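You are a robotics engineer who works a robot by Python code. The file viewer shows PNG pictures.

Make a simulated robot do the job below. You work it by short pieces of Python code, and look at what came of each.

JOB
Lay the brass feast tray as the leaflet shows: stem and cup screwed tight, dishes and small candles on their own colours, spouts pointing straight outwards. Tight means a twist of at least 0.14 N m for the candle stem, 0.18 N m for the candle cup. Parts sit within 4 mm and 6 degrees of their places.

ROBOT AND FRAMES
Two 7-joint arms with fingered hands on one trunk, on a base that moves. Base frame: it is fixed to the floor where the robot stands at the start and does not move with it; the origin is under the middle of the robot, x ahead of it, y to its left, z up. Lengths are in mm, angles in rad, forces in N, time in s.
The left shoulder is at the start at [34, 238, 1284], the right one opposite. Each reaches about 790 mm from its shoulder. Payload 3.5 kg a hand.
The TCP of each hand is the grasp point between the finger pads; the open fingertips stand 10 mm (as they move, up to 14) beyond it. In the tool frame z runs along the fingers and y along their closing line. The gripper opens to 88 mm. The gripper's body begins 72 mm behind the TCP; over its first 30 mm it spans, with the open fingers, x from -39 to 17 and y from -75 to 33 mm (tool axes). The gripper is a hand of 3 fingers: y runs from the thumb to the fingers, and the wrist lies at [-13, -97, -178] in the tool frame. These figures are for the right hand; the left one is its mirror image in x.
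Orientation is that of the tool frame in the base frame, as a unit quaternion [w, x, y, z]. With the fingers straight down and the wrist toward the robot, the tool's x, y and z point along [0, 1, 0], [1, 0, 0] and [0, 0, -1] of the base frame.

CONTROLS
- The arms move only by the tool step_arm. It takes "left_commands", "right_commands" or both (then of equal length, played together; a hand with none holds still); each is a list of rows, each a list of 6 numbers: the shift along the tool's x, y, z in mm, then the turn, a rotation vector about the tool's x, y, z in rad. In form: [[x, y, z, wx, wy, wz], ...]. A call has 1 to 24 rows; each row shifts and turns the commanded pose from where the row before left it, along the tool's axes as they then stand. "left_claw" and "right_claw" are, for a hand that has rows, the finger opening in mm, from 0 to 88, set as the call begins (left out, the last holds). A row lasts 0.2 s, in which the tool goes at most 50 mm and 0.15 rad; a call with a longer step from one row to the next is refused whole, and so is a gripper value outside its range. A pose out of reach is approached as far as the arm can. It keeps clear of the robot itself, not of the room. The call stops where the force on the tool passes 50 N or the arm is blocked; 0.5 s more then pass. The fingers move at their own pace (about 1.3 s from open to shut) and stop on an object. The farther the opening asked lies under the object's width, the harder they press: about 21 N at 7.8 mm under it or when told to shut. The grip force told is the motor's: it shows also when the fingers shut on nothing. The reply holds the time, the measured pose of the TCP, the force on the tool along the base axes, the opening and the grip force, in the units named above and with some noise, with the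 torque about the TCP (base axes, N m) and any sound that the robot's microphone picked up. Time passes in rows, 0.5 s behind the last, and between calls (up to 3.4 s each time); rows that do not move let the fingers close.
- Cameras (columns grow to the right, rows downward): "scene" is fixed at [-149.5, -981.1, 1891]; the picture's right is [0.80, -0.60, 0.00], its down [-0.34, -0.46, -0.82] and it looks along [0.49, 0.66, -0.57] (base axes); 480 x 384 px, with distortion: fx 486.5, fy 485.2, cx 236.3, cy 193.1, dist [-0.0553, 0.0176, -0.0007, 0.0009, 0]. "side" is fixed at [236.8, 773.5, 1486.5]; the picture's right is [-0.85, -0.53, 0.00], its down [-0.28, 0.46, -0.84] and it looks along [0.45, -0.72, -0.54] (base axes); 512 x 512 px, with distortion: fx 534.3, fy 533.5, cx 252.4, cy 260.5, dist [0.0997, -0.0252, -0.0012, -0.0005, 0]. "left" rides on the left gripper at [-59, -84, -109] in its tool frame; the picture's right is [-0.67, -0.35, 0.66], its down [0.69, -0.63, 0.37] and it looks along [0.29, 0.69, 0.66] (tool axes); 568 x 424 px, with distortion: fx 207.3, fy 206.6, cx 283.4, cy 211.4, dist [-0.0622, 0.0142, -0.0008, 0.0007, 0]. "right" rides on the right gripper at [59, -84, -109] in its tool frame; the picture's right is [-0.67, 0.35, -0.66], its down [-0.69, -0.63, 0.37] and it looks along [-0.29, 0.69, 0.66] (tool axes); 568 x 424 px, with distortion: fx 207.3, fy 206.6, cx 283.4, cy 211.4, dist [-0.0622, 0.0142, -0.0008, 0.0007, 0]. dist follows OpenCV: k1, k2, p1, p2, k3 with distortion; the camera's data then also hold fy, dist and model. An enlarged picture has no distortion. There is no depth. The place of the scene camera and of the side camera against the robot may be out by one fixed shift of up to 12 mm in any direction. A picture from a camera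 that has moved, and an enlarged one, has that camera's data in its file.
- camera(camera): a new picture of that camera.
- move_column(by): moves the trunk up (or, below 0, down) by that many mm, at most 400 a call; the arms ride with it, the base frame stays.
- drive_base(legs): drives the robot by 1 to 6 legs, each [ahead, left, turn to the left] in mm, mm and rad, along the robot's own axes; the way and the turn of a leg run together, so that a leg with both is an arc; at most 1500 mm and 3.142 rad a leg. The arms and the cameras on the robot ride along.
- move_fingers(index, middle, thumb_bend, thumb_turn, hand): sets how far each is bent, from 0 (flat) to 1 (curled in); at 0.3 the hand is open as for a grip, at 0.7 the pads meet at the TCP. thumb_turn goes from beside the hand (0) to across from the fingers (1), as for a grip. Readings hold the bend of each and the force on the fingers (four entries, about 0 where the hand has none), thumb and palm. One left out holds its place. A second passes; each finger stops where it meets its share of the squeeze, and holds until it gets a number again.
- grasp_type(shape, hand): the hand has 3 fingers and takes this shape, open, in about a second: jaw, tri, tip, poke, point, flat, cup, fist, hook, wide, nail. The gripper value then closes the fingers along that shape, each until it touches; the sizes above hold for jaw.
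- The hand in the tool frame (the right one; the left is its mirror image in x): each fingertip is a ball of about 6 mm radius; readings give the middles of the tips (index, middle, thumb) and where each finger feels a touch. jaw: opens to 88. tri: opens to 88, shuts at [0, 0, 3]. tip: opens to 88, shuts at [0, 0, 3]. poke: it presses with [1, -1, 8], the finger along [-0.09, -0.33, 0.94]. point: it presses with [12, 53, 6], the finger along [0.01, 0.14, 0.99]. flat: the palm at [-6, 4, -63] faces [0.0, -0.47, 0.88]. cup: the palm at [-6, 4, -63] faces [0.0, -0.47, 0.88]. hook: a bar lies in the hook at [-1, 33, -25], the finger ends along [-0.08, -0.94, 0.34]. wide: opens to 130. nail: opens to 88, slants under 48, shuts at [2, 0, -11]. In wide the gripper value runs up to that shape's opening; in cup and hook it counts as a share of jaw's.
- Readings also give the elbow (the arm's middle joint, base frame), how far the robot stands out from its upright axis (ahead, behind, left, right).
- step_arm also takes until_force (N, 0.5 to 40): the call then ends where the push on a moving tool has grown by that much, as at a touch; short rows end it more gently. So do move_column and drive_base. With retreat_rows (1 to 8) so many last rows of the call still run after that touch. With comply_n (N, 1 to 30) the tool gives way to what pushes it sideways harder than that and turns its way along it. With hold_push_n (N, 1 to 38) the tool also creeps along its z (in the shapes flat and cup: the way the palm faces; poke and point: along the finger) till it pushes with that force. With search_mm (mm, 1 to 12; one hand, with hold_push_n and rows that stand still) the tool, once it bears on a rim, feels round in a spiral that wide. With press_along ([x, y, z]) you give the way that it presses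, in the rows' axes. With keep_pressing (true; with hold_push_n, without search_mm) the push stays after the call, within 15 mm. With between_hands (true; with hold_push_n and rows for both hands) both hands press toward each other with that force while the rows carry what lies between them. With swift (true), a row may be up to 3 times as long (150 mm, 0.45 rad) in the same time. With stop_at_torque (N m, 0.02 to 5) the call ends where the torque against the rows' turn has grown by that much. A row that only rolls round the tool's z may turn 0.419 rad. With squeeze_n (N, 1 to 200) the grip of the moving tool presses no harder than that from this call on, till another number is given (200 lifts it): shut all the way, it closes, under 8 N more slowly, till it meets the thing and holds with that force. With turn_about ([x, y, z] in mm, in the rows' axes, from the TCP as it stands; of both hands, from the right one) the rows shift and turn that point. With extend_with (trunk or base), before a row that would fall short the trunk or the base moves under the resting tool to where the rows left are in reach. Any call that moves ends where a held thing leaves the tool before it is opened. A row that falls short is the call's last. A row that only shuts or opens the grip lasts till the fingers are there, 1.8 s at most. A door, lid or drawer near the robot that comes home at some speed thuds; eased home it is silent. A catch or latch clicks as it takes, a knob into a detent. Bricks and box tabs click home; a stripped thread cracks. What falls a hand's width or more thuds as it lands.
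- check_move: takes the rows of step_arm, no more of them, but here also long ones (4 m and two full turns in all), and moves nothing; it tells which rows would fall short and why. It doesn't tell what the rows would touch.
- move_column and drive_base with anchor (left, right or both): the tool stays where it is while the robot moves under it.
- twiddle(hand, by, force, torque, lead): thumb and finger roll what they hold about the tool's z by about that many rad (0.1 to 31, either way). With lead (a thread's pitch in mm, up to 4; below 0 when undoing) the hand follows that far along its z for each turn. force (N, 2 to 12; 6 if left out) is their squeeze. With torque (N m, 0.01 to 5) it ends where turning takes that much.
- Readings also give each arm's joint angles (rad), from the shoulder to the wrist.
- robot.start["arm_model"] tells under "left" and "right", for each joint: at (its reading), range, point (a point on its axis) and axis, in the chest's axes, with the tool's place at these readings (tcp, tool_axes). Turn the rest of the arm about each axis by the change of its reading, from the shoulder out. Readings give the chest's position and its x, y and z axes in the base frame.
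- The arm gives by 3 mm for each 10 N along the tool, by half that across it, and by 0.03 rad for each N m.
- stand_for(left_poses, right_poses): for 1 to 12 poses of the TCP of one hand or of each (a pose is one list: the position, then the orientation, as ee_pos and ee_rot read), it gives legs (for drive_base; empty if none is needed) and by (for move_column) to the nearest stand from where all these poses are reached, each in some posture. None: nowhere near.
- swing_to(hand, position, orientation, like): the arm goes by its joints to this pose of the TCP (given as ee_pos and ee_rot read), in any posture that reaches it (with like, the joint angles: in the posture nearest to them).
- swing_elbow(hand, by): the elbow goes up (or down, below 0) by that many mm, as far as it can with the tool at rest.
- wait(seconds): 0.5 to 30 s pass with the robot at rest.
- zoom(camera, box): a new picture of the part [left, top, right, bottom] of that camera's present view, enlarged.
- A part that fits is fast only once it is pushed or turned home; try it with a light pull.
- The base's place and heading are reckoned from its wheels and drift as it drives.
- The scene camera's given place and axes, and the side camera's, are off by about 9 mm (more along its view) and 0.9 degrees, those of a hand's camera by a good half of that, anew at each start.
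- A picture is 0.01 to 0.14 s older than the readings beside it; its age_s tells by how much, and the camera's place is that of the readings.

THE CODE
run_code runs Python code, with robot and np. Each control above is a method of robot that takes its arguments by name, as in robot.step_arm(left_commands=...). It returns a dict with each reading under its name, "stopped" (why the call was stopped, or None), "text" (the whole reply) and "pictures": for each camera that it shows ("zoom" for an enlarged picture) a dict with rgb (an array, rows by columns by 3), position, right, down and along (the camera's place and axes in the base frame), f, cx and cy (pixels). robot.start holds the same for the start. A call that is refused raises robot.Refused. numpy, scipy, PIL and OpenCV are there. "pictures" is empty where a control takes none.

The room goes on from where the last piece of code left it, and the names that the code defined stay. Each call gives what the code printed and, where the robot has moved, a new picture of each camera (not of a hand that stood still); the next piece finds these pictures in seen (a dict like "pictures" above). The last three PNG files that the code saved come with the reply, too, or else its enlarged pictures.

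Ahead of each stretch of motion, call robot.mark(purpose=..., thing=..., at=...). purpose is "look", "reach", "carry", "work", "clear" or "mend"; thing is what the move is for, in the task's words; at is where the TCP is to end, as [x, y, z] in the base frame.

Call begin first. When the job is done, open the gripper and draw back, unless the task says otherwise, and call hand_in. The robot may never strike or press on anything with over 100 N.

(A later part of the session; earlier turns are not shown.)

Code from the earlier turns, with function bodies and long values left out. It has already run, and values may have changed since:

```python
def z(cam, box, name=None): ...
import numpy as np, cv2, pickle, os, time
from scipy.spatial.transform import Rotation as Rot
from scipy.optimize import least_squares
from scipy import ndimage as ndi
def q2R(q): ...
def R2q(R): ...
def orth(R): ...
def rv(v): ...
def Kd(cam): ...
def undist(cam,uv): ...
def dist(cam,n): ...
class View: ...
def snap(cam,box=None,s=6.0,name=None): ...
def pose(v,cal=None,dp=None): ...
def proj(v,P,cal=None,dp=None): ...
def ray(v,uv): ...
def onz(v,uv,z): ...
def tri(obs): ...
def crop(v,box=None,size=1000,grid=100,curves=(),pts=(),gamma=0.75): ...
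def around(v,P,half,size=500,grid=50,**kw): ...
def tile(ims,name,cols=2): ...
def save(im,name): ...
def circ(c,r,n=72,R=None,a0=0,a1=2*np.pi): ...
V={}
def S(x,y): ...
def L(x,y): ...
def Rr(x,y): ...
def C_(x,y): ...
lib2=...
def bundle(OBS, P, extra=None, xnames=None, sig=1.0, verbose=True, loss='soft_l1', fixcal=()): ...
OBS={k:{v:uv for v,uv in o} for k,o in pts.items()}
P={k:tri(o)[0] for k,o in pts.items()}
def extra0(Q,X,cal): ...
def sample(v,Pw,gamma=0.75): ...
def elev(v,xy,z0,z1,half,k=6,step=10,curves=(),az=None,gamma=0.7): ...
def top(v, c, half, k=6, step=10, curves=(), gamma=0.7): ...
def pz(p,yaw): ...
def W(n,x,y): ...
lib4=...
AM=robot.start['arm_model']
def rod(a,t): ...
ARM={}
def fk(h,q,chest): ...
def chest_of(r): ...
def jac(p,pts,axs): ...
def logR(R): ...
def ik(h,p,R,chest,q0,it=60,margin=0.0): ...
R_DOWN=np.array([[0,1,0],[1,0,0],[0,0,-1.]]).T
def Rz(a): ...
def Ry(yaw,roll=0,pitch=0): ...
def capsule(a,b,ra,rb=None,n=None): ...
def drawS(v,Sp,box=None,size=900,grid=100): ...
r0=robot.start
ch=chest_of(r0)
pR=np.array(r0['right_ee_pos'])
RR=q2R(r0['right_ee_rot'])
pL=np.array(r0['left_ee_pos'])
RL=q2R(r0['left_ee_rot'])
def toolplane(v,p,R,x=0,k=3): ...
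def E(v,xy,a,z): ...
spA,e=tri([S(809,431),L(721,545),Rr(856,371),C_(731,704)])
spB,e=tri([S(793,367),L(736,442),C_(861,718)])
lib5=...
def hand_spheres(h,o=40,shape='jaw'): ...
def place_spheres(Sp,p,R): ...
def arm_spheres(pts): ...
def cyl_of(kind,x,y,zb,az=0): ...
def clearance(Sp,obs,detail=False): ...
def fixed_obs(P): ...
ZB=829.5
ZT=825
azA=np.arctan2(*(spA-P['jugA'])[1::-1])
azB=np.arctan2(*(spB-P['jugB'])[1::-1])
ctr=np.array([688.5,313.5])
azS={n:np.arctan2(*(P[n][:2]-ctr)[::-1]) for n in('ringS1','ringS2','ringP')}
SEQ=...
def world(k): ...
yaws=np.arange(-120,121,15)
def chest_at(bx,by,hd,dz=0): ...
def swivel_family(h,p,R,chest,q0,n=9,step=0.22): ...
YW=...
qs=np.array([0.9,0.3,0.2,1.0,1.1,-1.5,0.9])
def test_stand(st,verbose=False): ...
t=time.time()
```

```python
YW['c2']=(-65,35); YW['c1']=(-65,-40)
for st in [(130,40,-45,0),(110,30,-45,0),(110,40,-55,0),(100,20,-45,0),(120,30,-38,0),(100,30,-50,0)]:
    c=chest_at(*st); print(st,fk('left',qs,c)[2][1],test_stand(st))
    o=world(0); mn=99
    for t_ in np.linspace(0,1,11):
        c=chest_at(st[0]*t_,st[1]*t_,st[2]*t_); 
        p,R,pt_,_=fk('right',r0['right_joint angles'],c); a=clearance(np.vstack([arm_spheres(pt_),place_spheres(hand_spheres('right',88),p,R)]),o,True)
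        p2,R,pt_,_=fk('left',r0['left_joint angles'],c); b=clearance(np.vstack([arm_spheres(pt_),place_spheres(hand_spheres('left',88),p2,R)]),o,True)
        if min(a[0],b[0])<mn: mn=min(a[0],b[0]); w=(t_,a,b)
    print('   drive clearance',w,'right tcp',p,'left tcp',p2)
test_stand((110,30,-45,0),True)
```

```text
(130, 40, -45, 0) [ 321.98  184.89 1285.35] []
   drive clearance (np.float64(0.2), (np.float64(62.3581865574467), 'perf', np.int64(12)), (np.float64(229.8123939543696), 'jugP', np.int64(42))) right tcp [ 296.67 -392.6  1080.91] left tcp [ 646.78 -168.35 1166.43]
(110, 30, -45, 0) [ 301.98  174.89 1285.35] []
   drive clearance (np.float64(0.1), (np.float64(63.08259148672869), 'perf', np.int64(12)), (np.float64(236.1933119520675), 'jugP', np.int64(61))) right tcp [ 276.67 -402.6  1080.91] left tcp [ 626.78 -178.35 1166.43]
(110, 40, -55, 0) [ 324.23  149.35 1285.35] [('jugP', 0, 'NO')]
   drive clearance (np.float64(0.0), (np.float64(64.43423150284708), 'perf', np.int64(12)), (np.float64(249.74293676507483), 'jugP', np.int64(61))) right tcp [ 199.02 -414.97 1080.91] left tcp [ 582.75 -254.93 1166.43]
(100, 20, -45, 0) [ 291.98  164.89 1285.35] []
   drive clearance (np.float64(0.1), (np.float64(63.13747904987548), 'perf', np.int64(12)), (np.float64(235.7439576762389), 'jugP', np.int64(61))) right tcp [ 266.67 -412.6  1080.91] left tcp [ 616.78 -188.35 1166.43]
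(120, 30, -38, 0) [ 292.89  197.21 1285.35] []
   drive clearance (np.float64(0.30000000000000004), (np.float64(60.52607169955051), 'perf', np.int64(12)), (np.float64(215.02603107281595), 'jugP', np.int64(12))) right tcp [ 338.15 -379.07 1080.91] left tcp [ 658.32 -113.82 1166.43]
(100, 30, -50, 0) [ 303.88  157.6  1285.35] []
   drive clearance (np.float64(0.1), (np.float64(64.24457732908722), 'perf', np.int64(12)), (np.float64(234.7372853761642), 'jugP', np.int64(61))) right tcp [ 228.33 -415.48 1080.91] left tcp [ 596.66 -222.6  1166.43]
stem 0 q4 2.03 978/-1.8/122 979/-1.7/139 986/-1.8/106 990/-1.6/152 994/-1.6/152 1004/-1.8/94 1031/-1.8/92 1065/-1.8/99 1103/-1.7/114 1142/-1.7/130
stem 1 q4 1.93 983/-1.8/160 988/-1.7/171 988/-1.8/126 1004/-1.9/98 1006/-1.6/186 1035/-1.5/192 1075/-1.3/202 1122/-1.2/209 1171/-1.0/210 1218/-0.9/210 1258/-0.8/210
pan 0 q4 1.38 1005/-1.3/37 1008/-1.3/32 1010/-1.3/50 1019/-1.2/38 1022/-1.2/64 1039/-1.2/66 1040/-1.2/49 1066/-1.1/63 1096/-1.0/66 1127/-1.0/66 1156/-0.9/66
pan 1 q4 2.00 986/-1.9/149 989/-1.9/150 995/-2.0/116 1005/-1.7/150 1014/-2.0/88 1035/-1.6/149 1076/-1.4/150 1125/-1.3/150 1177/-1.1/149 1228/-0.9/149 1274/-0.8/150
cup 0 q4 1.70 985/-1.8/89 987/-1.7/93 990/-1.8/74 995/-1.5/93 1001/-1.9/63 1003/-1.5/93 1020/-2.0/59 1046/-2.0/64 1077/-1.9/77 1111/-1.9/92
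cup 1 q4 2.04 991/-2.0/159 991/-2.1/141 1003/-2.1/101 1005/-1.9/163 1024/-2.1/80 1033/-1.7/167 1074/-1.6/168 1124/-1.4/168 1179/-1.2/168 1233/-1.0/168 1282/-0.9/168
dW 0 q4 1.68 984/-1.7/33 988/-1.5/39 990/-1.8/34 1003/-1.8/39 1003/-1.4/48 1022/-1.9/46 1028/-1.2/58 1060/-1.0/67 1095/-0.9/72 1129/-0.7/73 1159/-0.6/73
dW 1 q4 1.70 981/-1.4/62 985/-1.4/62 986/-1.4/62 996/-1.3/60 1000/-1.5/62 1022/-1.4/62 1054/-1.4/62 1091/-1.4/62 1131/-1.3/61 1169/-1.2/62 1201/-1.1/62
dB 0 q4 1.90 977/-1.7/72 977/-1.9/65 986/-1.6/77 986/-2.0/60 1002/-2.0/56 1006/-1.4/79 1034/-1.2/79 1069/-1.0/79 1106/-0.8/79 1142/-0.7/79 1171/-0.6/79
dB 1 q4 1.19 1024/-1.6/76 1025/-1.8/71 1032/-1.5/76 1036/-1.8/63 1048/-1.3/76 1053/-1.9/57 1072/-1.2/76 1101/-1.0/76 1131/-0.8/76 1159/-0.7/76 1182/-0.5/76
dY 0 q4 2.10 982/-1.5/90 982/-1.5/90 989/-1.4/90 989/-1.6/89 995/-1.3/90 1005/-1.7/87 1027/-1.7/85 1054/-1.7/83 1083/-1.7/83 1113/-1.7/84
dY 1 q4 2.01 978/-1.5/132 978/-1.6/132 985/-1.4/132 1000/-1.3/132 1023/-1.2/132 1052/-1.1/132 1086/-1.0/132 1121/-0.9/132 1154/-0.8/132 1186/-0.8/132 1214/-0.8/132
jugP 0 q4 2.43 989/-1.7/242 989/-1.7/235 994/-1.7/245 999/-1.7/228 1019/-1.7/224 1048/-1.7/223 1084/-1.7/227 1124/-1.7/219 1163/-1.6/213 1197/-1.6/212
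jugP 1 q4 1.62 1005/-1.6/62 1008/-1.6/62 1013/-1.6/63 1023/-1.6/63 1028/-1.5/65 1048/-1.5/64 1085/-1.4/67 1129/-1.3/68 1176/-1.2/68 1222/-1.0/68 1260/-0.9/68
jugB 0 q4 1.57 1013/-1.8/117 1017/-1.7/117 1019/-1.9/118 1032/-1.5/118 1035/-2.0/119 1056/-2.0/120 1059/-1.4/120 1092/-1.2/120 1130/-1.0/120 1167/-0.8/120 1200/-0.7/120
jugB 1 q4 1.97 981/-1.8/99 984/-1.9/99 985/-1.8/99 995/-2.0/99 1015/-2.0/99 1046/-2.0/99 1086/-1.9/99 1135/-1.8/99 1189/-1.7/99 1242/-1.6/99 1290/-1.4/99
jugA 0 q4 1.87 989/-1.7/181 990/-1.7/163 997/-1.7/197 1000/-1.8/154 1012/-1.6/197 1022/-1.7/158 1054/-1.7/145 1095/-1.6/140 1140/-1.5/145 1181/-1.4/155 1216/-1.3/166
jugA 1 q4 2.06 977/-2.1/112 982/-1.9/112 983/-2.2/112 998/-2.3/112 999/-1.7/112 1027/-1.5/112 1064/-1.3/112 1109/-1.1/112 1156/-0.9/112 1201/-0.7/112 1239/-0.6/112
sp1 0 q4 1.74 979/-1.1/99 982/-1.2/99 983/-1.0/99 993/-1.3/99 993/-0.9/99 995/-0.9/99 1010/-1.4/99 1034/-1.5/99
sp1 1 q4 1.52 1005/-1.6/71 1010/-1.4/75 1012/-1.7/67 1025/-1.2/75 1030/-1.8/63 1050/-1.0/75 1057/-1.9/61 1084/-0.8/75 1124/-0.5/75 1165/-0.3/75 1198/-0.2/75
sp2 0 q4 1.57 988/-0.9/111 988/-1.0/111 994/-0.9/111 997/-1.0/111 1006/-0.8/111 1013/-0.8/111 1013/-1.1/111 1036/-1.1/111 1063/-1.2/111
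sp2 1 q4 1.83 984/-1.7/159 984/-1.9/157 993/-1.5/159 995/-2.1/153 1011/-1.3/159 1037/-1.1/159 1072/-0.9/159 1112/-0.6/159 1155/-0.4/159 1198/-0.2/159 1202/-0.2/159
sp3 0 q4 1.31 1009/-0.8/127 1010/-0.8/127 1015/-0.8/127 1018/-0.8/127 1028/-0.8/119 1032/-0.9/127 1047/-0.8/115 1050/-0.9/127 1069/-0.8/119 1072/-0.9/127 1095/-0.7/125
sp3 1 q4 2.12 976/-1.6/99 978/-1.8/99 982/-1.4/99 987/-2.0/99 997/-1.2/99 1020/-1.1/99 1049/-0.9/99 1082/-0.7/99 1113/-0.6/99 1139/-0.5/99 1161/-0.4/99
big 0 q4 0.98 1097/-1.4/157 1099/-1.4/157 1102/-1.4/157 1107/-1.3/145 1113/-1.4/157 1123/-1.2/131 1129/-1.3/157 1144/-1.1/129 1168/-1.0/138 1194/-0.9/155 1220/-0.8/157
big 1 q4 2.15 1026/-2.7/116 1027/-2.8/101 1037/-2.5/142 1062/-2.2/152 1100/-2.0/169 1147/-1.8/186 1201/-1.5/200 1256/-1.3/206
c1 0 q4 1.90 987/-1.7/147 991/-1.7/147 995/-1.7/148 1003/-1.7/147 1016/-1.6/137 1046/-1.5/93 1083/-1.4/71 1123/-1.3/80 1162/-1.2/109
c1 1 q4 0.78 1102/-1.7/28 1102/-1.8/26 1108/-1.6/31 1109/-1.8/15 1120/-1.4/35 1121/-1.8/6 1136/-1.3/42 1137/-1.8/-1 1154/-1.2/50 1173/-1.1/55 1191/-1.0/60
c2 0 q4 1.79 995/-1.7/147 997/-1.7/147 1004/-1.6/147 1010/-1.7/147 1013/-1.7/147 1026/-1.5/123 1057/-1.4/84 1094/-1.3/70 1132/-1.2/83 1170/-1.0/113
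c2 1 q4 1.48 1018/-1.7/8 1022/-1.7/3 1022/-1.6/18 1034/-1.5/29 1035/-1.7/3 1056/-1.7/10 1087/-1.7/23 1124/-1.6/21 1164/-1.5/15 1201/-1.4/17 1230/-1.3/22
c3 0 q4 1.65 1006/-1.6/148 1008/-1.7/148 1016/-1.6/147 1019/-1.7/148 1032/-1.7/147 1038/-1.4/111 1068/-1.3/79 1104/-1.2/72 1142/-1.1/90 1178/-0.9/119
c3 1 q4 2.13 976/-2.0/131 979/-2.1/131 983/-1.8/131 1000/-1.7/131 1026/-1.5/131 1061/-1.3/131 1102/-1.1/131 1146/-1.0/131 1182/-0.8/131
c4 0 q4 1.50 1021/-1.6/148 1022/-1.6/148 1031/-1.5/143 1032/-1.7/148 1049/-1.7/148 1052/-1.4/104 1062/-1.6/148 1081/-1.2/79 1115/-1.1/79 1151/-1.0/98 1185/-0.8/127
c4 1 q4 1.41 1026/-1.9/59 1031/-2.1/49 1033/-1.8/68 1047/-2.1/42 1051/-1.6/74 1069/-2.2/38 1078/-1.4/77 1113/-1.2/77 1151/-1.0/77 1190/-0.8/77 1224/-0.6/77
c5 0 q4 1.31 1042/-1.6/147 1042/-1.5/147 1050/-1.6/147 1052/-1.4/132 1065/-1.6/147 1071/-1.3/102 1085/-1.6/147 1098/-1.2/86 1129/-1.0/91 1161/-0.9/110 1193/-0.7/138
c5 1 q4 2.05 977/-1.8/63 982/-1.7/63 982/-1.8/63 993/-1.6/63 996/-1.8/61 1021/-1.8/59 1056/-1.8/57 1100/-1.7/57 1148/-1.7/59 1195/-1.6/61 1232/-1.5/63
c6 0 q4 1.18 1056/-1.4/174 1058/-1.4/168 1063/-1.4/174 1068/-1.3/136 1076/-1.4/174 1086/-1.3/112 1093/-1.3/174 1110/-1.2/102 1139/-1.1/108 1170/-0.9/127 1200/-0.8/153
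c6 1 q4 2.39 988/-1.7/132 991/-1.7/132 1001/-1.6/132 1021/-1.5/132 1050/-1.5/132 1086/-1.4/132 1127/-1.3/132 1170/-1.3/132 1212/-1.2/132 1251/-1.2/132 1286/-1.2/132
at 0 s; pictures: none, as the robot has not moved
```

```python
lib6=r'''
def samplef(v,Pw):
    uv=proj(v,Pw).astype(np.float32)
    if uv.ndim==2: uv=uv[None]
    im=cv2.remap(v.img,uv[...,0],uv[...,1],cv2.INTER_LINEAR).astype(np.float32)
    return 255*(im/255.)**0.6
def inview(v,p,m=8):
    C,R=pose(v)
    if (p-C)@R[:,2]<20: return False
    u=proj(v,p); h,w=v.img.shape[:2]
    return m<u[0]<w-m and m<u[1]<h-m and v.img[int(u[1]),int(u[0])].sum()>0
def fitcirc(v,c,radii,search=2.5,free_r=True,arc=None,R=None):
    if isinstance(v,str): v=V[v]
    c=np.array(c,float); R=np.eye(3) if R is None else R; k=10; half=max(radii)+search+3
    a=np.arange(-half,half,1/k); im=samplef(v,c+a[None,:,None]*R[:,0]+a[:,None,None]*R[:,1])
    C,Rc=pose(v); mmpx=((c-C)@Rc[:,2])/v.f; sg=max(1.5,0.8*mmpx*k)
    im=cv2.GaussianBlur(im,(0,0),sg); gx=cv2.Sobel(im,cv2.CV_32F,1,0)/8*k; gy=cv2.Sobel(im,cv2.CV_32F,0,1)/8*k
    th=np.linspace(0,2*np.pi,90,endpoint=False)
    if arc is not None:
        az=np.arctan2((c-C)@R[:,1],(c-C)@R[:,0]); th=az+np.radians(np.linspace(arc[0],arc[1],70))
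    cs,sn=np.cos(th),np.sin(th)
    def G(x,y):
        X=((x+half)*k).astype(np.float32).reshape(-1,len(th)); Y=((y+half)*k).astype(np.float32).reshape(-1,len(th))
        g=cv2.remap(gx,X,Y,cv2.INTER_LINEAR)*cs[None,:,None]+cv2.remap(gy,X,Y,cv2.INTER_LINEAR)*sn[None,:,None]
        return np.linalg.norm(g,axis=2)
    d=np.arange(-search,search+.01,0.25); DX,DY=[x.ravel()[:,None] for x in np.meshgrid(d,d)]
    sc=sum(np.sqrt(G(DX+r*cs,DY+r*sn)).mean(1) for r in radii); i=sc.argmax(); x=np.array([DX[i,0],DY[i,0]]); rr=np.array(radii,float)
    w_=max(0.6,1.6*mmpx); t=np.linspace(-w_,w_,25)[:,None]
    for it in range(3):
        A=[];b=[];W=[]
        for j,r in enumerate(rr):
            g=G(x[0]+(r+t)*cs,x[1]+(r+t)*sn); m=g.argmax(0); ok=(m>0)&(m<24); gm=g.max(0)
            for q in np.where(ok)[0]:
                row=np.zeros(2+len(rr)); row[:2]=cs[q],sn[q]; row[2+j]=1; A.append(row); b.append(t[m[q],0]); W.append(min(gm[q],25)/25)
        if len(A)<10: return None
        A=np.array(A);b=np.array(b);W=np.array(W); w=W.copy()
        pr=np.c_[np.zeros((len(rr),2)),np.eye(len(rr))]*(1.0 if free_r else 100)
        for _ in range(6):
            s=np.linalg.lstsq(np.r_[A*w[:,None],pr],np.r_[b*w,pr[:,2:]@(np.array(radii)-rr)],rcond=None)[0]; e=b-A@s; w=W/np.sqrt(1+(e/(0.25*w_))**4)
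        x+=s[:2]; rr+=s[2:]
    inl=((np.abs(e)<0.33*w_)&(W>0.25)).sum()/(len(th)*len(rr))
    return c+R[:,:2]@x,rr,inl
def patch(v,c,ax,half,k):
    a=np.arange(-half,half+1e-6,1/k); g=samplef(v,c+a[None,:,None]*ax[0]+a[:,None,None]*ax[1]).mean(2); return g
def pmatch(name,v,search=4):
    if isinstance(v,str): v=V[v]
    ref,ax,half,k=PATCH[name]; rv_=V[ref]; n=np.cross(ax[0],ax[1]); C,d=ray(rv_,OBS[name][ref]); c=C+d*((P[name]-C)@n)/(d@n)
    for s1 in(-1,1):
        for s2 in(-1,1):
            if not inview(v,c+(half+search)*(s1*ax[0]+s2*ax[1]),2): return None
    def res_(w):
        C,R=pose(w); dd=c-C; return (dd@R[:,2])/w.f/np.sqrt(max(0.05,abs(dd@n)/np.linalg.norm(dd)))
    sg=max(0.7,0.8*k*max(res_(rv_),res_(v)))
    T=cv2.GaussianBlur(patch(rv_,c,ax,half,k),(0,0),sg); I=cv2.GaussianBlur(patch(v,c,ax,half+search,k),(0,0),sg)
    m=cv2.matchTemplate(I,T,cv2.TM_CCOEFF_NORMED); j,i=np.unravel_index(m.argmax(),m.shape)
    if min(i,j)==0 or max(i,j)==m.shape[0]-1: return None
    dx=0.5*(m[j,i-1]-m[j,i+1])/(m[j,i-1]-2*m[j,i]+m[j,i+1]); dy=0.5*(m[j-1,i]-m[j+1,i])/(m[j-1,i]-2*m[j,i]+m[j+1,i])
    o=(np.array([i+dx,j+dy])-(m.shape[0]-1)/2)/k
    return proj(v,c+o[0]*ax[0]+o[1]*ax[1]),m.max(),o
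def seed(prefix,ref,c,ax,h0,h1,half,k,n,mind):
    a=np.arange(-h0,h0,1/k); b=np.arange(-h1,h1,1/k); v=V[ref]
    g=samplef(v,c+a[None,:,None]*ax[0]+b[:,None,None]*ax[1]).mean(2)
    cs=cv2.goodFeaturesToTrack(cv2.GaussianBlur(g,(0,0),k*half/12),n,0.02,mind*k,blockSize=int(half*k)|1)
    out=[]
    for i,(x,y) in enumerate(cs[:,0]):
        p=c+a[int(x)]*ax[0]+b[int(y)]*ax[1]; nm='%s%d'%(prefix,i)
        if not all(inview(v,p+half*(s1*ax[0]+s2*ax[1])) for s1 in(-1,1) for s2 in(-1,1)): continue
        P[nm]=p; OBS[nm]={ref:tuple(proj(v,p))+(0.5,)}; PATCH[nm]=(ref,ax,half,k); out.append(nm)
    return out
def addpatches(vn,names=None,thr=0.85,search=4):
    n=0
    for nm in (names or PATCH):
        if PATCH[nm][0]==vn: continue
        m=pmatch(nm,vn,search*PATCH[nm][2]/9)
        if m and m[1]>thr: OBS[nm][vn]=tuple(m[0])+(0.6,); n+=1
        else: OBS[nm].pop(vn,None)
    return n
def addcircs(vn,names,search=2.0,thr=0.4,show=None):
    ims=[]; out={}
    for n in names:
        if not inview(V[vn],P[n],20): continue
        f=fitcirc(vn,P[n],CIRC[n],search,free_r=True)
        if f is None: continue
        ok=f[2]>thr and np.abs(f[1]-CIRC[n]).max()<0.5
        if ok:
            C,R=pose(V[vn]); OBS.setdefault(n,{})[vn]=tuple(proj(V[vn],f[0]))+(max(0.7,0.15*V[vn].f/((f[0]-C)@R[:,2])),)
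        out[n]=(f[0]-P[n],f[1],round(f[2],2),ok)
        if show is not None:
            h=max(CIRC[n])+5; im=top(vn,P[n],h,k=90/h,step=0,curves=[circ(f[0],r) for r in f[1]])[:180,:180].copy()
            cv2.putText(im,'%s %.2f %s'%(n,f[2],'' if ok else 'X'),(2,174),0,0.45,(255,255,255),1); show.append(im)
    return out
'''
open('lib6.py','w').write(lib6); exec(lib6)
PATCH={}
CIRC={**{n:[4.5,12] for n in('jugA','jugB','jugP')},**{n:[29.2] for n in('dW','dB','dY')},'cup':[11.7,15],'pan':[3.7],
      **{'sock'+n:[9.6,12.7] for n in('R1','R2','R3','G1','G2','G3')},**{'ring'+n:[23.5,26.5] for n in('W','B','Y','P','S1','S2')}}
OBS['ringS2']={}
for n in OBS:
    for v in OBS[n]: OBS[n][v]=tuple(OBS[n][v][:2])+(2.5,)
sh=[]
for v in('S0','L0','R0','C0'):
    o=addcircs(v,list(CIRC),show=sh); print(v,{n:(list(np.round(a[1],2)),a[2]) for n,a in o.items()})
tile(sh,'a',9)
e1=P['lf1']-P['lf2']; e1/=np.linalg.norm(e1); e2=P['lf3']-P['lf1']; e2-=e1*(e1@e2); e2/=np.linalg.norm(e2)
LF=seed('lp','S0',(P['lf2']+P['lf3'])/2,(e1,e2),195,140,9,3,36,38)
for v in('L0','R0','C0'): print(v,addpatches(v))
```

```text
S0 {'jugA': ([np.float64(4.27), np.float64(12.21)], np.float64(0.77)), 'jugB': ([np.float64(4.29), np.float64(12.21)], np.float64(0.65)), 'jugP': ([np.float64(4.36), np.float64(12.14)], np.float64(0.89)), 'dW': ([np.float64(29.33)], np.float64(0.97)), 'dB': ([np.float64(29.29)], np.float64(0.97)), 'dY': ([np.float64(29.33)], np.float64(0.82)), 'cup': ([np.float64(11.35), np.float64(15.24)], np.float64(0.91)), 'pan': ([np.float64(3.39)], np.float64(0.81)), 'sockR1': ([np.float64(9.39), np.float64(12.93)], np.float64(0.97)), 'sockR2': ([np.float64(9.44), np.float64(12.85)], np.float64(0.91)), 'sockR3': ([np.float64(9.49), np.float64(12.83)], np.float64(0.96)), 'sockG1': ([np.float64(9.46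), np.float64(12.88)], np.float64(0.84)), 'sockG2': ([np.float64(9.45), np.float64(12.83)], np.float64(0.89)), 'sockG3': ([np.float64(9.49), np.float64(12.85)], np.float64(0.93)), 'ringW': ([np.float64(23.67), np.float64(26.78)], np.float64(0.86)), 'ringB': ([np.float64(23.6), np.float64(26.77)], np.float64(0.78)), 'ringY': ([np.float64(23.63), np.float64(26.76)], np.float64(0.83)), 'ringP': ([np.float64(23.63), np.float64(26.8)], np.float64(0.79)), 'ringS1': ([np.float64(23.62), np.float64(26.79)], np.float64(0.88)), 'ringS2': ([np.float64(23.63), np.float64(26.7)], np.float64(0.78))}
L0 {'jugA': ([np.float64(4.45), np.float64(12.11)], np.float64(0.94)), 'jugB': ([np.float64(4.44), np.float64(12.12)], np.float64(0.93)), 'jugP': ([np.float64(4.49), np.float64(12.09)], np.float64(0.91)), 'dW': ([np.float64(29.34)], np.float64(1.0)), 'dB': ([np.float64(29.32)], np.float64(0.96)), 'dY': ([np.float64(29.28)], np.float64(1.0)), 'cup': ([np.float64(11.53), np.float64(15.1)], np.float64(0.92)), 'pan': ([np.float64(3.48)], np.float64(0.83)), 'sockR1': ([np.float64(9.49), np.float64(12.91)], np.float64(0.87)), 'sockR2': ([np.float64(9.48), np.float64(12.95)], np.float64(0.85)), 'sockR3': ([np.float64(9.61), np.float64(12.7)], np.float64(0.03)), 'sockG1': ([np.float64(9.86), np.float64(12.62)], np.float64(0.26)), 'sockG2': ([np.float64(9.59), np.float64(12.88)], np.float64(0.93)), 'sockG3': ([np.float64(9.55), np.float64(12.81)], np.float64(0.07)), 'ringW': ([np.float64(23.79), np.float64(26.87)], np.float64(0.66)), 'ringB': ([np.float64(23.68), np.float64(26.93)], np.float64(0.72)), 'ringY': ([np.float64(23.81), np.float64(26.77)], np.float64(0.76)), 'ringP': ([np.float64(23.72), np.float64(27.0)], np.float64(0.71)), 'ringS1': ([np.float64(23.86), np.float64(26.65)], np.float64(0.66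)), 'ringS2': ([np.float64(23.78), np.float64(26.87)], np.float64(0.47))}
R0 {'jugA': ([np.float64(4.36), np.float64(12.09)], np.float64(0.86)), 'jugB': ([np.float64(4.41), np.float64(12.08)], np.float64(0.89)), 'jugP': ([np.float64(4.44), np.float64(12.01)], np.float64(0.91)), 'dW': ([np.float64(29.29)], np.float64(1.0)), 'dB': ([np.float64(29.21)], np.float64(0.99)), 'dY': ([np.float64(29.23)], np.float64(1.0)), 'cup': ([np.float64(11.46), np.float64(15.15)], np.float64(0.85)), 'pan': ([np.float64(3.44)], np.float64(0.77)), 'sockR1': ([np.float64(9.4), np.float64(12.87)], np.float64(0.91)), 'sockG1': ([np.float64(9.37), np.float64(12.92)], np.float64(0.76)), 'ringW': ([np.float64(23.58), np.float64(26.76)], np.float64(0.85)), 'ringS1': ([np.float64(23.54), np.float64(26.72)], np.float64(0.87))}
C0 {'jugA': ([np.float64(4.36), np.float64(12.1)], np.float64(0.86)), 'jugB': ([np.float64(4.4), np.float64(12.16)], np.float64(0.91)), 'jugP': ([np.float64(4.51), np.float64(12.11)], np.float64(0.11)), 'dW': ([np.float64(29.3)], np.float64(0.77)), 'dB': ([np.float64(29.17)], np.float64(0.5)), 'dY': ([np.float64(29.29)], np.float64(0.99)), 'cup': ([np.float64(11.37), np.float64(15.16)], np.float64(0.99)), 'pan': ([np.float64(3.42)], np.float64(0.93)), 'sockR1': ([np.float64(9.53), np.float64(12.75)], np.float64(0.17)), 'sockR2': ([np.float64(9.27), np.float64(12.79)], np.float64(0.83)), 'sockR3': ([np.float64(9.38), np.float64(12.82)], np.float64(0.76)), 'sockG1': ([np.float64(9.22), np.float64(12.93)], np.float64(0.83)), 'sockG2': ([np.float64(9.6), np.float64(12.7)], np.float64(0.0)), 'sockG3': ([np.float64(9.24), np.float64(12.99)], np.float64(0.83)), 'ringW': ([np.float64(23.53), np.float64(26.73)], np.float64(0.58)), 'ringB': ([np.float64(23.54), np.float64(26.39)], np.float64(0.29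)), 'ringY': ([np.float64(23.45), np.float64(26.59)], np.float64(0.05)), 'ringP': ([np.float64(23.68), np.float64(26.56)], np.float64(0.72)), 'ringS1': ([np.float64(23.58), np.float64(26.36)], np.float64(0.12)), 'ringS2': ([np.float64(23.45), np.float64(26.55)], np.float64(0.08))}
L0 28
R0 14
C0 33
at 0 s; pictures: a.png
```

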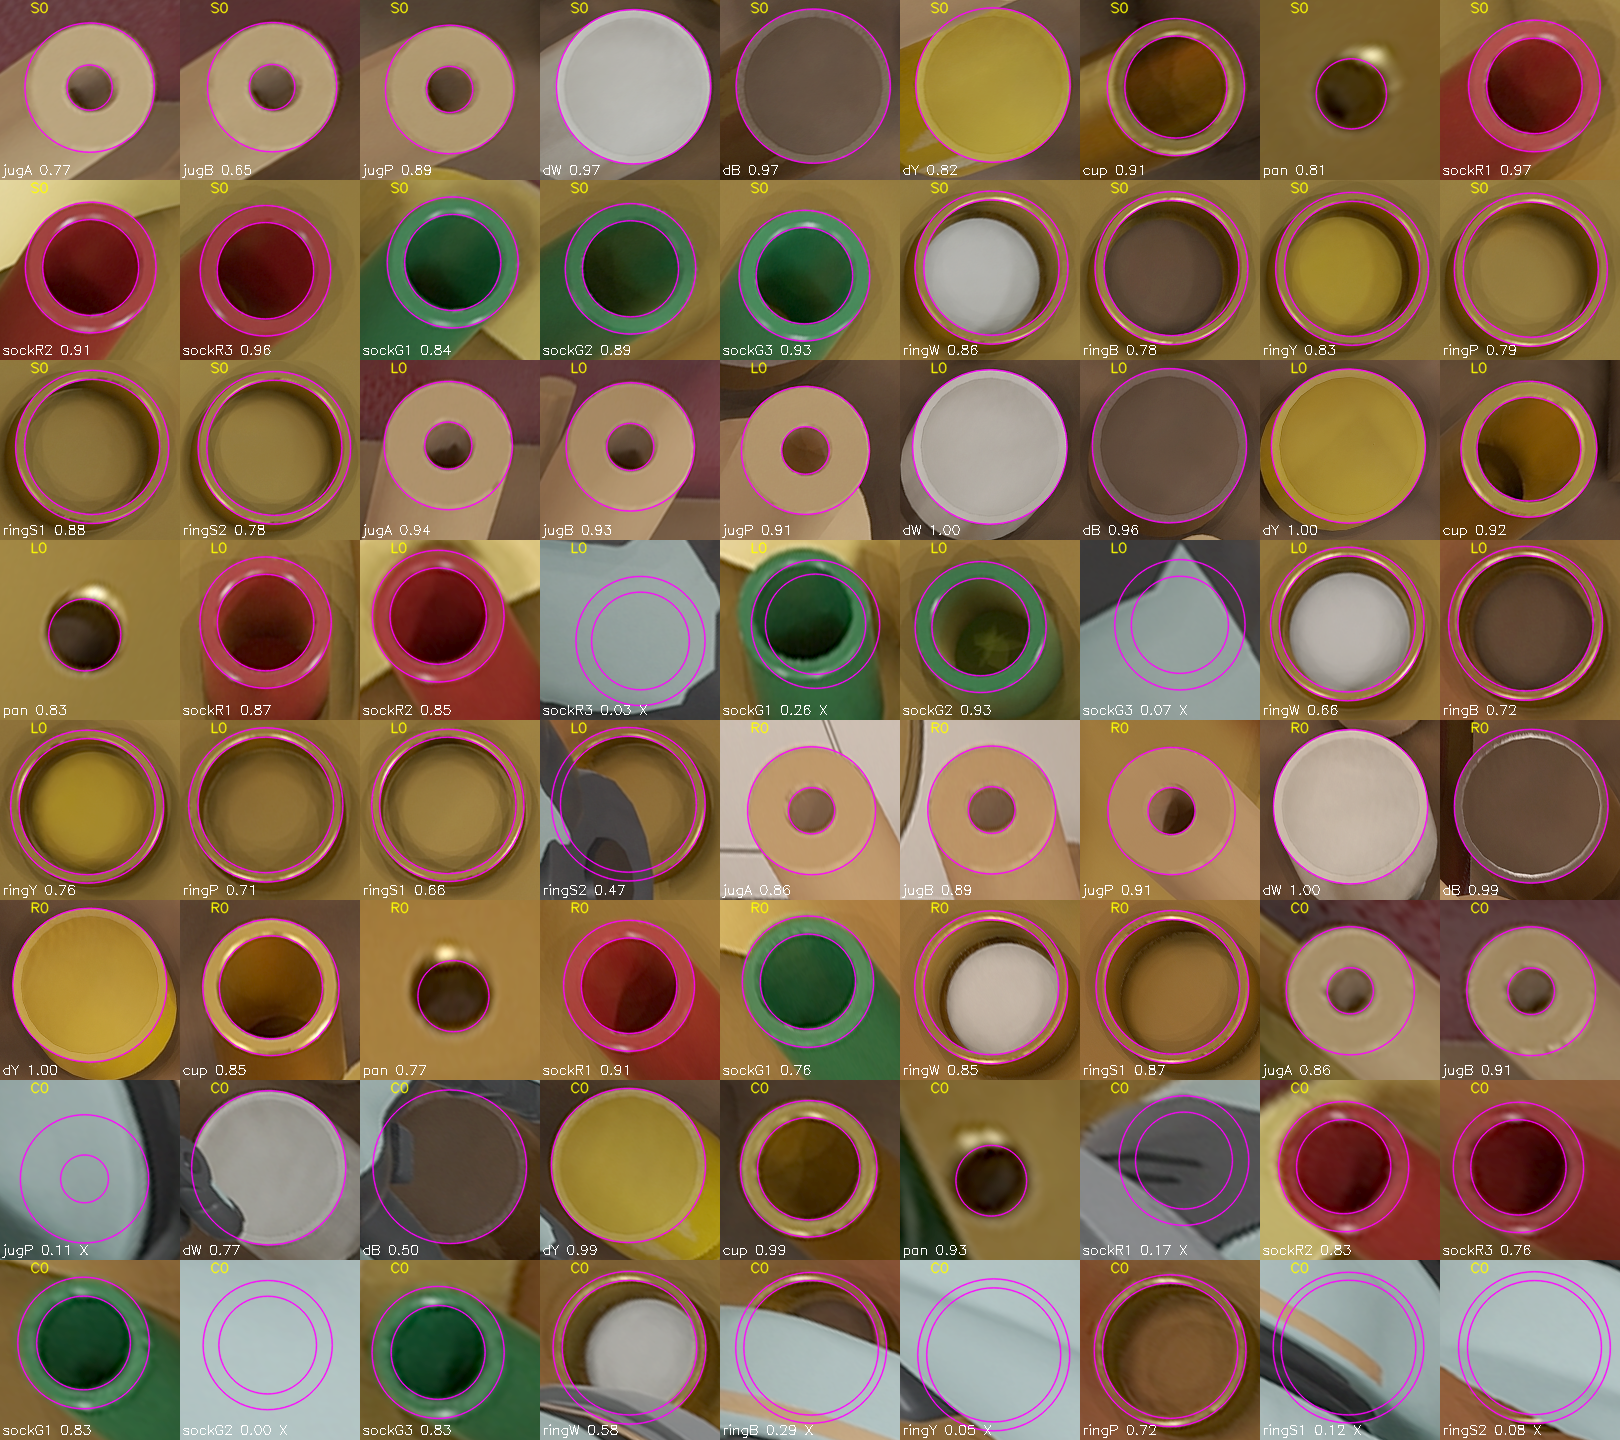

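```python
for n in CIRC:
    if n.startswith('sock'): CIRC[n]=[9.45,12.85]
    if n.startswith('ring'): CIRC[n]=[23.6,26.75]
    if n.startswith('jug'): CIRC[n]=[4.4,12.1]
    if n in('dW','dB','dY'): CIRC[n]=[29.27]
CIRC['cup']=[11.45,15.15]; CIRC['pan']=[3.45]
addcircs('L0',['sockG1'],search=4)
X=dict(tx=688.5,ty=313.5,ta=-0.0165,rr=91,rs=147.5,zr=830.5,zs=846.3)
RINGS=['ringP','ringB','ringS2','ringY','ringS1','ringW']; SOCKS=['sockR2','sockG3','sockR3','sockG2','sockR1','sockG1']
def traypt(n,X):
    if n in RINGS: a=X['ta']+RINGS.index(n)*np.pi/3; return np.array([X['tx']+X['rr']*np.cos(a),X['ty']+X['rr']*np.sin(a),X['zr']])
    a=X['ta']+(SOCKS.index(n)+.5)*np.pi/3; return np.array([X['tx']+X['rs']*np.cos(a),X['ty']+X['rs']*np.sin(a),X['zs']])
def extra1(Q,X,cal):
    r=[]
    for g in (['jugA','jugB','jugP'],['dW','dB','dY'],['c1','c2','c3','c4','c5','c6']):
        zz=np.array([Q[n][2] for n in g]); r+=list((zz-zz.mean())/0.1)
    for n in RINGS+SOCKS: r+=list((Q[n]-traypt(n,X))/0.05)
    r+=[(Q['stud'][0]-X['tx'])/.05,(Q['stud'][1]-X['ty'])/.05]
    return r
for it in range(2):
    sd=bundle(OBS,P,extra1,X,verbose=it==1)
    if it==0:
        for v in('S0','L0','R0','C0'): addcircs(v,list(CIRC)); addpatches(v)
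print(X)
for v in('L0','R0','S0','C0'):
    print(v,[(n,list(np.round(proj(V[v],P[n])-OBS[n][v][:2],1))) for n in CIRC if v in OBS[n]].__repr__().replace('np.float64',''))
```

```text
cost 19.5 n 752
scene [3.51 3.51 2.31] [ -6.21 -10.11  -0.78] sd [4.41 2.8  7.06] [0.95 2.71 1.98]
side [-9.16  5.    2.27] [-6.67 -5.42 -4.7 ] sd [3.68 2.7  4.54] [0.75 2.79 1.84]
left [ 0.03  1.25 -1.88] [-5.3   4.07  1.26] sd [2.39 2.35 2.35] [2.54 2.04 2.56]
right [ 1.19 -0.06  0.17] [-4.49  3.15  2.93] sd [2.3  2.41 2.35] [2.53 2.02 2.56]
C0 57 rms 0.53 dp [ 0. -0. -0.] [-0.  0.  0.] []
L0 59 rms 1.08 dp [-0.02  0.    0.01] [0.01 0.42 0.07] []
R0 38 rms 0.92 dp [ 0.   -0.01  0.01] [-0.1   0.   -0.38] []
S0 68 rms 0.84 dp [ 0.  0. -0.] [0. 0. 0.] []
{'tx': np.float64(688.4575243125126), 'ty': np.float64(314.7513108470216), 'ta': np.float64(-0.023520918762062804), 'rr': np.float64(90.82912532750044), 'rs': np.float64(148.33338437265346), 'zr': np.float64(830.3332960812245), 'zs': np.float64(846.5473056665498)}
L0 [('jugA', [(-0.2), (0.1)]), ('jugB', [(0.0), (0.0)]), ('jugP', [(0.1), (-0.1)]), ('dW', [(0.0), (0.0)]), ('dB', [(0.2), (0.0)]), ('dY', [(-0.0), (-0.0)]), ('cup', [(0.0), (-0.2)]), ('pan', [(0.0), (-0.1)]), ('sockR1', [(0.1), (0.1)]), ('sockR2', [(-0.1), (-0.0)]), ('sockG1', [(0.2), (-0.0)]), ('sockG2', [(-0.1), (-0.1)]), ('ringW', [(0.1), (0.0)]), ('ringB', [(0.0), (0.1)]), ('ringY', [(-0.1), (-0.0)]), ('ringP', [(0.2), (-0.1)]), ('ringS1', [(-0.3), (-0.4)]), ('ringS2', [(0.1), (0.1)])]
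R0 [('jugA', [(0.0), (0.1)]), ('jugB', [(0.0), (-0.0)]), ('jugP', [(0.0), (-0.1)]), ('dW', [(0.0), (0.0)]), ('dB', [(0.1), (-0.0)]), ('dY', [(0.1), (0.0)]), ('cup', [(-0.0), (-0.0)]), ('pan', [(-0.2), (-0.1)]), ('sockR1', [(-0.1), (-0.0)]), ('sockG1', [(-0.0), (0.0)]), ('ringW', [(0.0), (0.2)]), ('ringS1', [(-0.2), (0.1)])]
S0 [('jugA', [(0.2), (0.1)]), ('jugB', [(0.1), (0.1)]), ('jugP', [(-0.0), (0.1)]), ('dW', [(-0.0), (0.1)]), ('dB', [(-0.1), (0.0)]), ('dY', [(0.0), (0.1)]), ('cup', [(-0.1), (0.2)]), ('pan', [(0.0), (0.1)]), ('sockR1', [(0.0), (0.1)]), ('sockR2', [(0.0), (-0.0)]), ('sockR3', [(0.1), (-0.0)]), ('sockG1', [(0.1), (-0.1)]), ('sockG2', [(-0.1), (-0.1)]), ('sockG3', [(-0.2), (-0.1)]), ('ringW', [(-0.2), (-0.3)]), ('ringB', [(0.1), (0.2)]), ('ringY', [(-0.0), (-0.1)]), ('ringP', [(0.2), (0.1)]), ('ringS1', [(-0.0), (-0.0)]), ('ringS2', [(0.0), (-0.0)])]
C0 [('jugA', [(0.1), (-0.2)]), ('jugB', [(0.2), (-0.2)]), ('dW', [(0.1), (-0.0)]), ('dB', [(-0.1), (-0.2)]), ('dY', [(-0.3), (-0.2)]), ('cup', [(-0.1), (-0.1)]), ('pan', [(0.2), (-0.0)]), ('sockR2', [(-0.1), (0.0)]), ('sockR3', [(-0.4), (0.3)]), ('sockG1', [(0.1), (0.0)]), ('sockG3', [(-0.3), (0.2)]), ('ringW', [(0.0), (-0.2)]), ('ringP', [(-0.0), (-0.5)])]
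at 0 s; pictures: none, as the robot has not moved
```

```python
robot.mark(purpose='reach',thing='candle stem',at=[549,-117,911])
r=robot.drive_base(legs=[[100,80,-0.785]])
print(r['text'])
```

```text
time_s: 2.6
left_ee_pos: [640.9, -169.2, 1162.6]
left_ee_rot: [-0.001, 0.921, 0.389, 0.0]
left_ft_force: [0.3, -0.3, -0.3]
left_wrist_torque: [-0.01, -0.04, 0.02]
left_opening: 87.9
left_gripper_force: 0.1
left_shape: jaw
left_bend: [0.3, 0.3, 0.3, 0.97]
left_finger forces: [0.1, 0.0, 0.1, 0.1, 0.0, 0.0]
left_fingertips: [[-4.9, 48.3, 2.2], [9.4, 50.4, 3.1], [0.6, -49.9, 1.5]]
left_joint angles: [0.881, -0.005, 0.288, 1.906, 1.141, -2.838, 1.173]
left_elbow: [457.6, -5.4, 1095.1]
right_ee_pos: [294.8, -397.6, 1078.1]
right_ee_rot: [-0.001, 0.921, 0.389, 0.0]
right_ft_force: [-0.5, 0.3, 0.6]
right_wrist_torque: [0.0, 0.01, -0.01]
right_opening: 87.5
right_gripper_force: 0.0
right_shape: jaw
right_bend: [0.3, 0.3, 0.3, 0.97]
right_finger forces: [0.0, 0.0, 0.0, 0.1, 0.1, 0.1]
right_fingertips: [[5.5, 48.9, 2.1], [-9.4, 50.7, 2.2], [0.4, -50.5, 1.2]]
right_joint angles: [0.468, 0.009, -0.002, 2.257, 1.148, -2.763, 1.307]
right_elbow: [86.4, -251.2, 1016.3]
trunk travel left (down, up): [-352.0, 102.0]
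robot x, y, heading: [117.6, 34.0, -0.771]
stands out: [580.0, 255.0, 307.0, 301.0]
chest position: [106.6, 48.5, 1278.4]
chest axes: [[0.7166, -0.6968, -0.0306], [0.6972, 0.7169, 0.0003], [0.0217, -0.0215, 0.9995]]
at 3 s; pictures: scene, right, left, side
```

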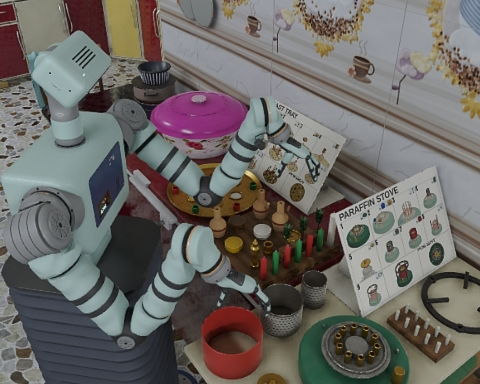

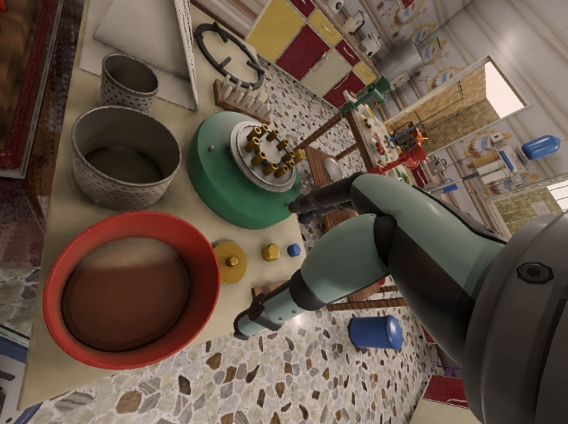

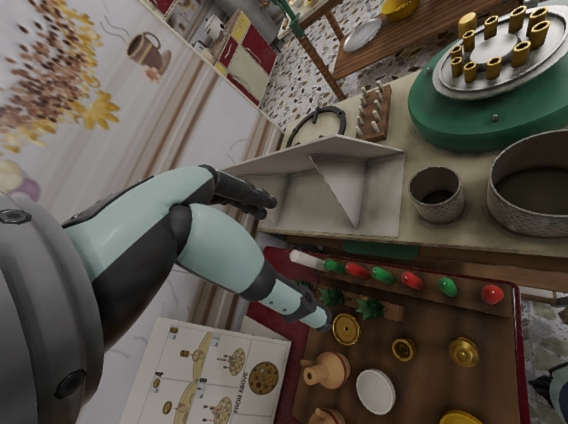

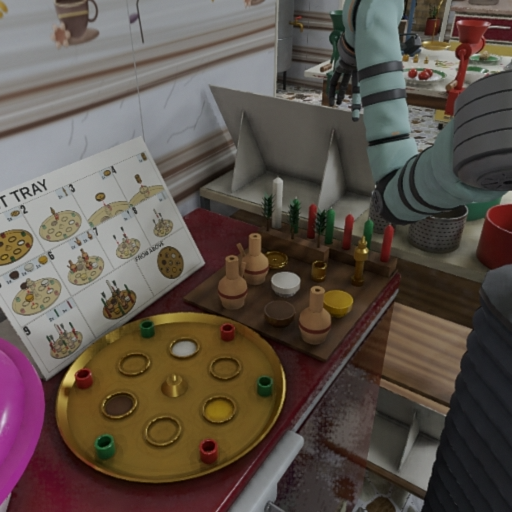

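```python
lib7=r'''
def resect(vn,names=None,apply=True):
    v=V[vn]; ns=[n for n in (names or OBS) if vn in OBS[n]]; Q=np.array([P[n] for n in ns]); uv=np.array([OBS[n][vn][:2] for n in ns]); s=np.array([OBS[n][vn][2] for n in ns])
    f=lambda d: np.r_[((proj(v,Q,dp=d)-uv)/s[:,None]).ravel(),d/np.array([5,5,5,.01,.01,.01])]
    o=least_squares(f,v.dp,x_scale=[1,1,1,.002,.002,.002],loss='soft_l1'); e=np.linalg.norm(proj(v,Q,dp=o.x)-uv,axis=1)
    if apply: v.dp=o.x
    return len(ns),np.round(np.median(e),2),np.round(e.max(),1),o.x[:3],o.x[3:]*1000
def register(vn,names,search=3,show=None,thr=0.45):
    for it,s in enumerate((search,1.0)):
        for n in names: OBS[n].pop(vn,None)
        addcircs(vn,names,s,thr,show=show if it==1 else None); addpatches(vn,search=max(3,s*2)); o=resect(vn)
    print(vn,'n,med,max,dp:',*o,[n for n in names if vn in OBS[n]])
def fitcyl(v,p0,p1,r,search=3,n=24,sides=(-1,1)):
    # lateral offset of an upright-ish cylinder's outline at p0 and p1
    if isinstance(v,str): v=V[v]
    p0=np.array(p0,float); p1=np.array(p1,float); C,R=pose(v); a=p1-p0; a/=np.linalg.norm(a); m=(p0+p1)/2
    d=m-C; d-=a*(d@a); D=np.linalg.norm(d); d/=D; e=np.cross(d,a); ra=r/np.sqrt(1-(r/D)**2)
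    k=10; s=np.arange(-ra-search-2,ra+search+2,1/k); t=np.linspace(0,1,n*4)
    im=samplef(v,p0+t[:,None,None]*(p1-p0)+s[None,:,None]*e); im=im.reshape(n,4,-1,3).mean(1); t=t.reshape(n,4).mean(1)
    mmpx=((m-C)@R[:,2])/v.f; g=np.linalg.norm(ndi.gaussian_filter1d(im,max(1.2,0.7*mmpx*k),axis=1,order=1),axis=2)*k
    def G(x): return ndi.map_coordinates(g,[np.broadcast_to(np.arange(n),x.shape),(x-s[0])*k],order=1)
    dd=np.arange(-search,search+.01,0.2); A,B=[x.ravel()[:,None] for x in np.meshgrid(dd,dd)]; c=A*(1-t)+B*t
    sc=sum(np.sqrt(G(c+sg*ra)).mean(1) for sg in sides); i=sc.argmax(); x=np.array([A[i,0],B[i,0],0.]); w_=max(0.5,1.5*mmpx); u=np.linspace(-w_,w_,21)[:,None]
    for it in range(2):
        M=[];b=[];W=[]
        for sg in sides:
            gg=G(x[0]*(1-t)+x[1]*t+sg*(ra+x[2])+u); mm=gg.argmax(0)
            for q in np.where((mm>0)&(mm<20))[0]: M.append([1-t[q],t[q],sg]); b.append(u[mm[q],0]); W.append(min(gg[:,q].max(),25)/25)
        if len(M)<6: return None
        M=np.array(M);b=np.array(b);W=np.array(W);w=W.copy(); pw=0.5 if len(sides)==2 else 100
        for _ in range(6):
            so=np.linalg.lstsq(np.r_[M*w[:,None],[[0,0,pw],[.05,0,0],[0,.05,0]]],np.r_[b*w,-pw*x[2],0,0],rcond=None)[0]; er=b-M@so; w=W/np.sqrt(1+(er/(0.25*w_))**4)
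        x+=so
    inl=((np.abs(er)<0.33*w_)&(W>0.25)).sum()/(n*len(sides))
    return dict(q0=p0+x[0]*e,q1=p1+x[1]*e,e=e,C=C,dr=x[2],inl=inl,off=x[:2],view=v.name,mmpx=mmpx)
def solve_axis(fs,z0,z1,prior=None,sp=3.0):
    # axis (x,y at z0 ; x,y at z1) from outline fits
    A=[];b=[]
    for f in fs:
        for q in(f['q0'],f['q1']):
            e=f['e']; t=(q[2]-z0)/(z1-z0); w=1/max(0.1,0.4*f['mmpx']); A.append(w*np.array([e[0]*(1-t),e[1]*(1-t),e[0]*t,e[1]*t])); b.append(w*(e[:2]@q[:2]))
    if prior is not None: A+=list(np.eye(4)/sp); b+=list(np.array(prior)/sp)
    A=np.array(A);b=np.array(b); x=np.linalg.lstsq(A,b,rcond=None)[0]; return x[:2],x[2:],A@x-b
'''
open('lib7.py','w').write(lib7); exec(lib7)
LAST=r
snap('left',[140,220,568,424],name='L1'); snap('scene',[195,190,350,300],name='C1'); snap('side',[200,165,410,355],name='S1')
for v in('L0','R0'): V[v].sp=[5,5,0.4,0.0015,0.0015,0.012]
V['L1'].dp=np.zeros(6)
save(crop('L1',size=1500,grid=200,curves=[circ(P[n],CIRC[n][-1]) for n in('jugA','jugB','dW','dY','cup','pan')],pts=[P[n] for n in('stemtop','c1','c2','c3','c4','c5','c6','big')]),'a')
```

```text
at 3 s; pictures: a.png
```

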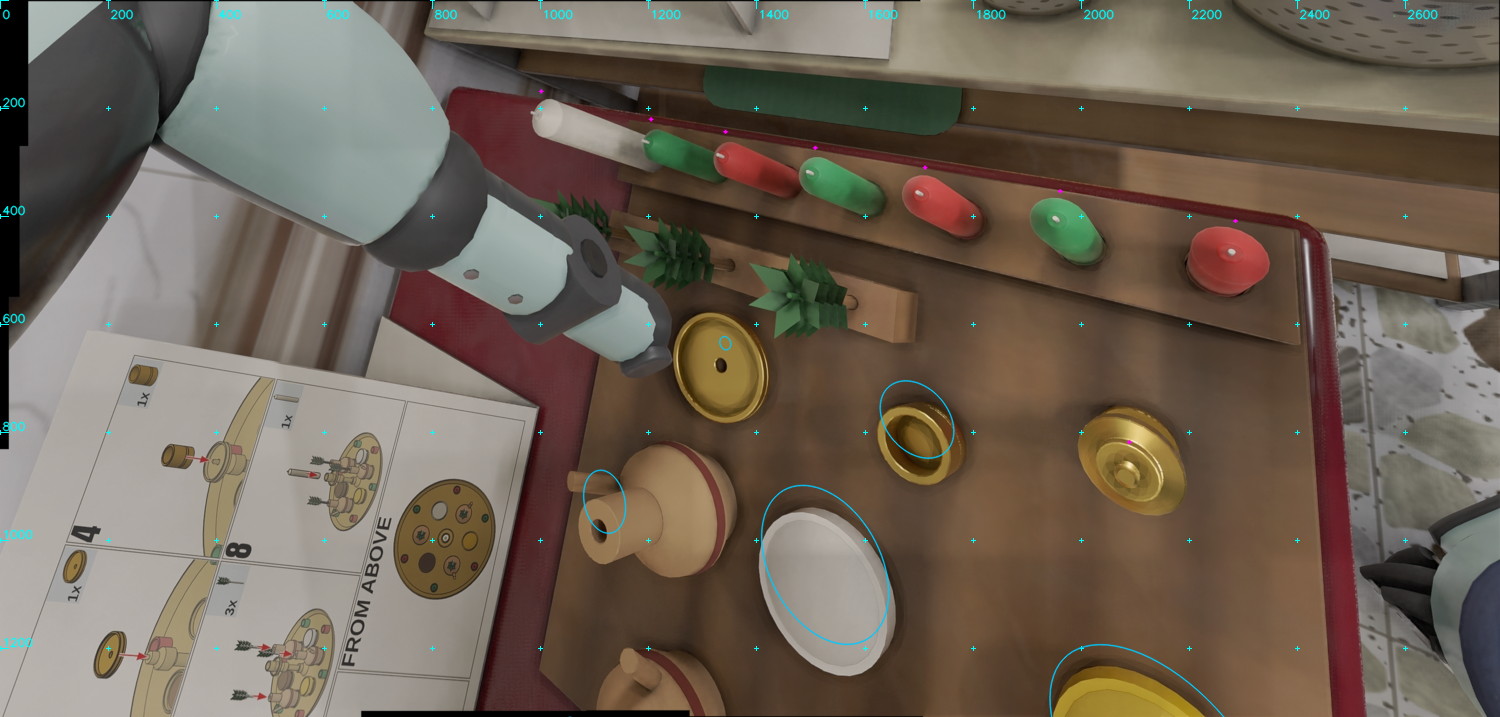

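```python
k=V['L1'].img.shape[1]/1500
for n,uv in {'pan':(721,366),'cup':(916,444),'jugB':(599,531),'dW':(822,590),'stemtop':(1127,475),'c1':(1232,252),'c2':(1055,218),'c3':(917,193),'c4':(808,173),'c5':(718,155),'c6':(644,142),'big':(532,112),'lf1':(538,408)}.items():
    OBS[n]['L1']=(uv[0]*k,uv[1]*k,3.0)
print(resect('L1'))
register('L1',['pan','cup','jugB','dW'],2)
lib2=lib2.replace("[9]*3+[0.011]*3","[20]*3+[0.03]*3").replace("max_nfev=40","max_nfev=30"); exec(lib2); open('lib2.py','w').write(lib2)
for v in('L0','R0'): V[v].sp=[30,30,0.4,0.0015,0.0015,0.04]
def extra2(Q,X,cal): return extra1(Q,X,cal)
sd=bundle(OBS,P,extra2,X)
print(X)
for n in('stemtop','cup','pan','jugB','c1','big','stud'): print(n,P[n],sd[n])
```

```text
(13, np.float64(2.81), np.float64(4.9), array([ -1.49, -10.49,  -0.96]), array([  1.41,  -1.57, -12.02]))
L1 n,med,max,dp: 24 0.22 4.6 [-0.82 -9.26 -0.47] [ -1.7    0.9  -11.53] ['pan', 'cup', 'jugB', 'dW']
cost 21.2 n 806
scene [9.21 0.16 9.05] [ -6.36 -16.34  -5.36] sd [ 6.69  3.18 13.54] [0.93 4.39 3.1 ]
side [-6.37  8.51 -1.7 ] [ -6.52 -12.02  -8.91] sd [ 6.41  4.16 10.09] [0.72 4.52 2.92]
left [ 0.47 -0.99  0.06] [-2.27  5.66  2.8 ] sd [2.93 3.17 2.91] [3.52 2.28 3.57]
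right [ 0.19 -0.18 -0.21] [-0.46  1.23 -1.18] sd [3.08 3.36 3.07] [4.08 2.66 4.12]
C0 57 rms 0.51 dp [ 0.  0. -0.] [-0.  0.  0.] []
L0 59 rms 1.09 dp [-3.23  6.58  0.15] [ 0.8   0.54 11.47] []
L1 24 rms 1.03 dp [-0.   -0.01 -0.08] [-0.72  0.49 -0.17] []
R0 38 rms 1.0 dp [2.38 4.21 0.  ] [-0.11 -0.01  1.29] []
S0 68 rms 0.87 dp [ 0.  0. -0.] [0. 0. 0.] []
{'tx': np.float64(686.4182592996742), 'ty': np.float64(321.74882656509857), 'ta': np.float64(-0.01567414634398997), 'rr': np.float64(90.70866506234735), 'rs': np.float64(148.1385779627035), 'zr': np.float64(830.4608970706447), 'zs': np.float64(846.6592938680164)}
stemtop [ 550.52 -109.86  942.99] [3.29 3.29 3.91]
cup [626.72 -80.42 864.69] [3.44 3.35 4.53]
pan [732.57 -77.07 840.57] [3.93 3.49 4.75]
jugB [738.64  -4.82 935.36] [3.99 3.68 3.92]
c1 [ 524.32 -184.69  945.08] [3.3  3.34 3.85]
big [ 794.27 -188.97  985.08] [4.37 3.65 3.58]
stud [686.42 321.74 850.78] [4.37 5.79 4.74]
at 3 s; pictures: none, as the robot has not moved
```

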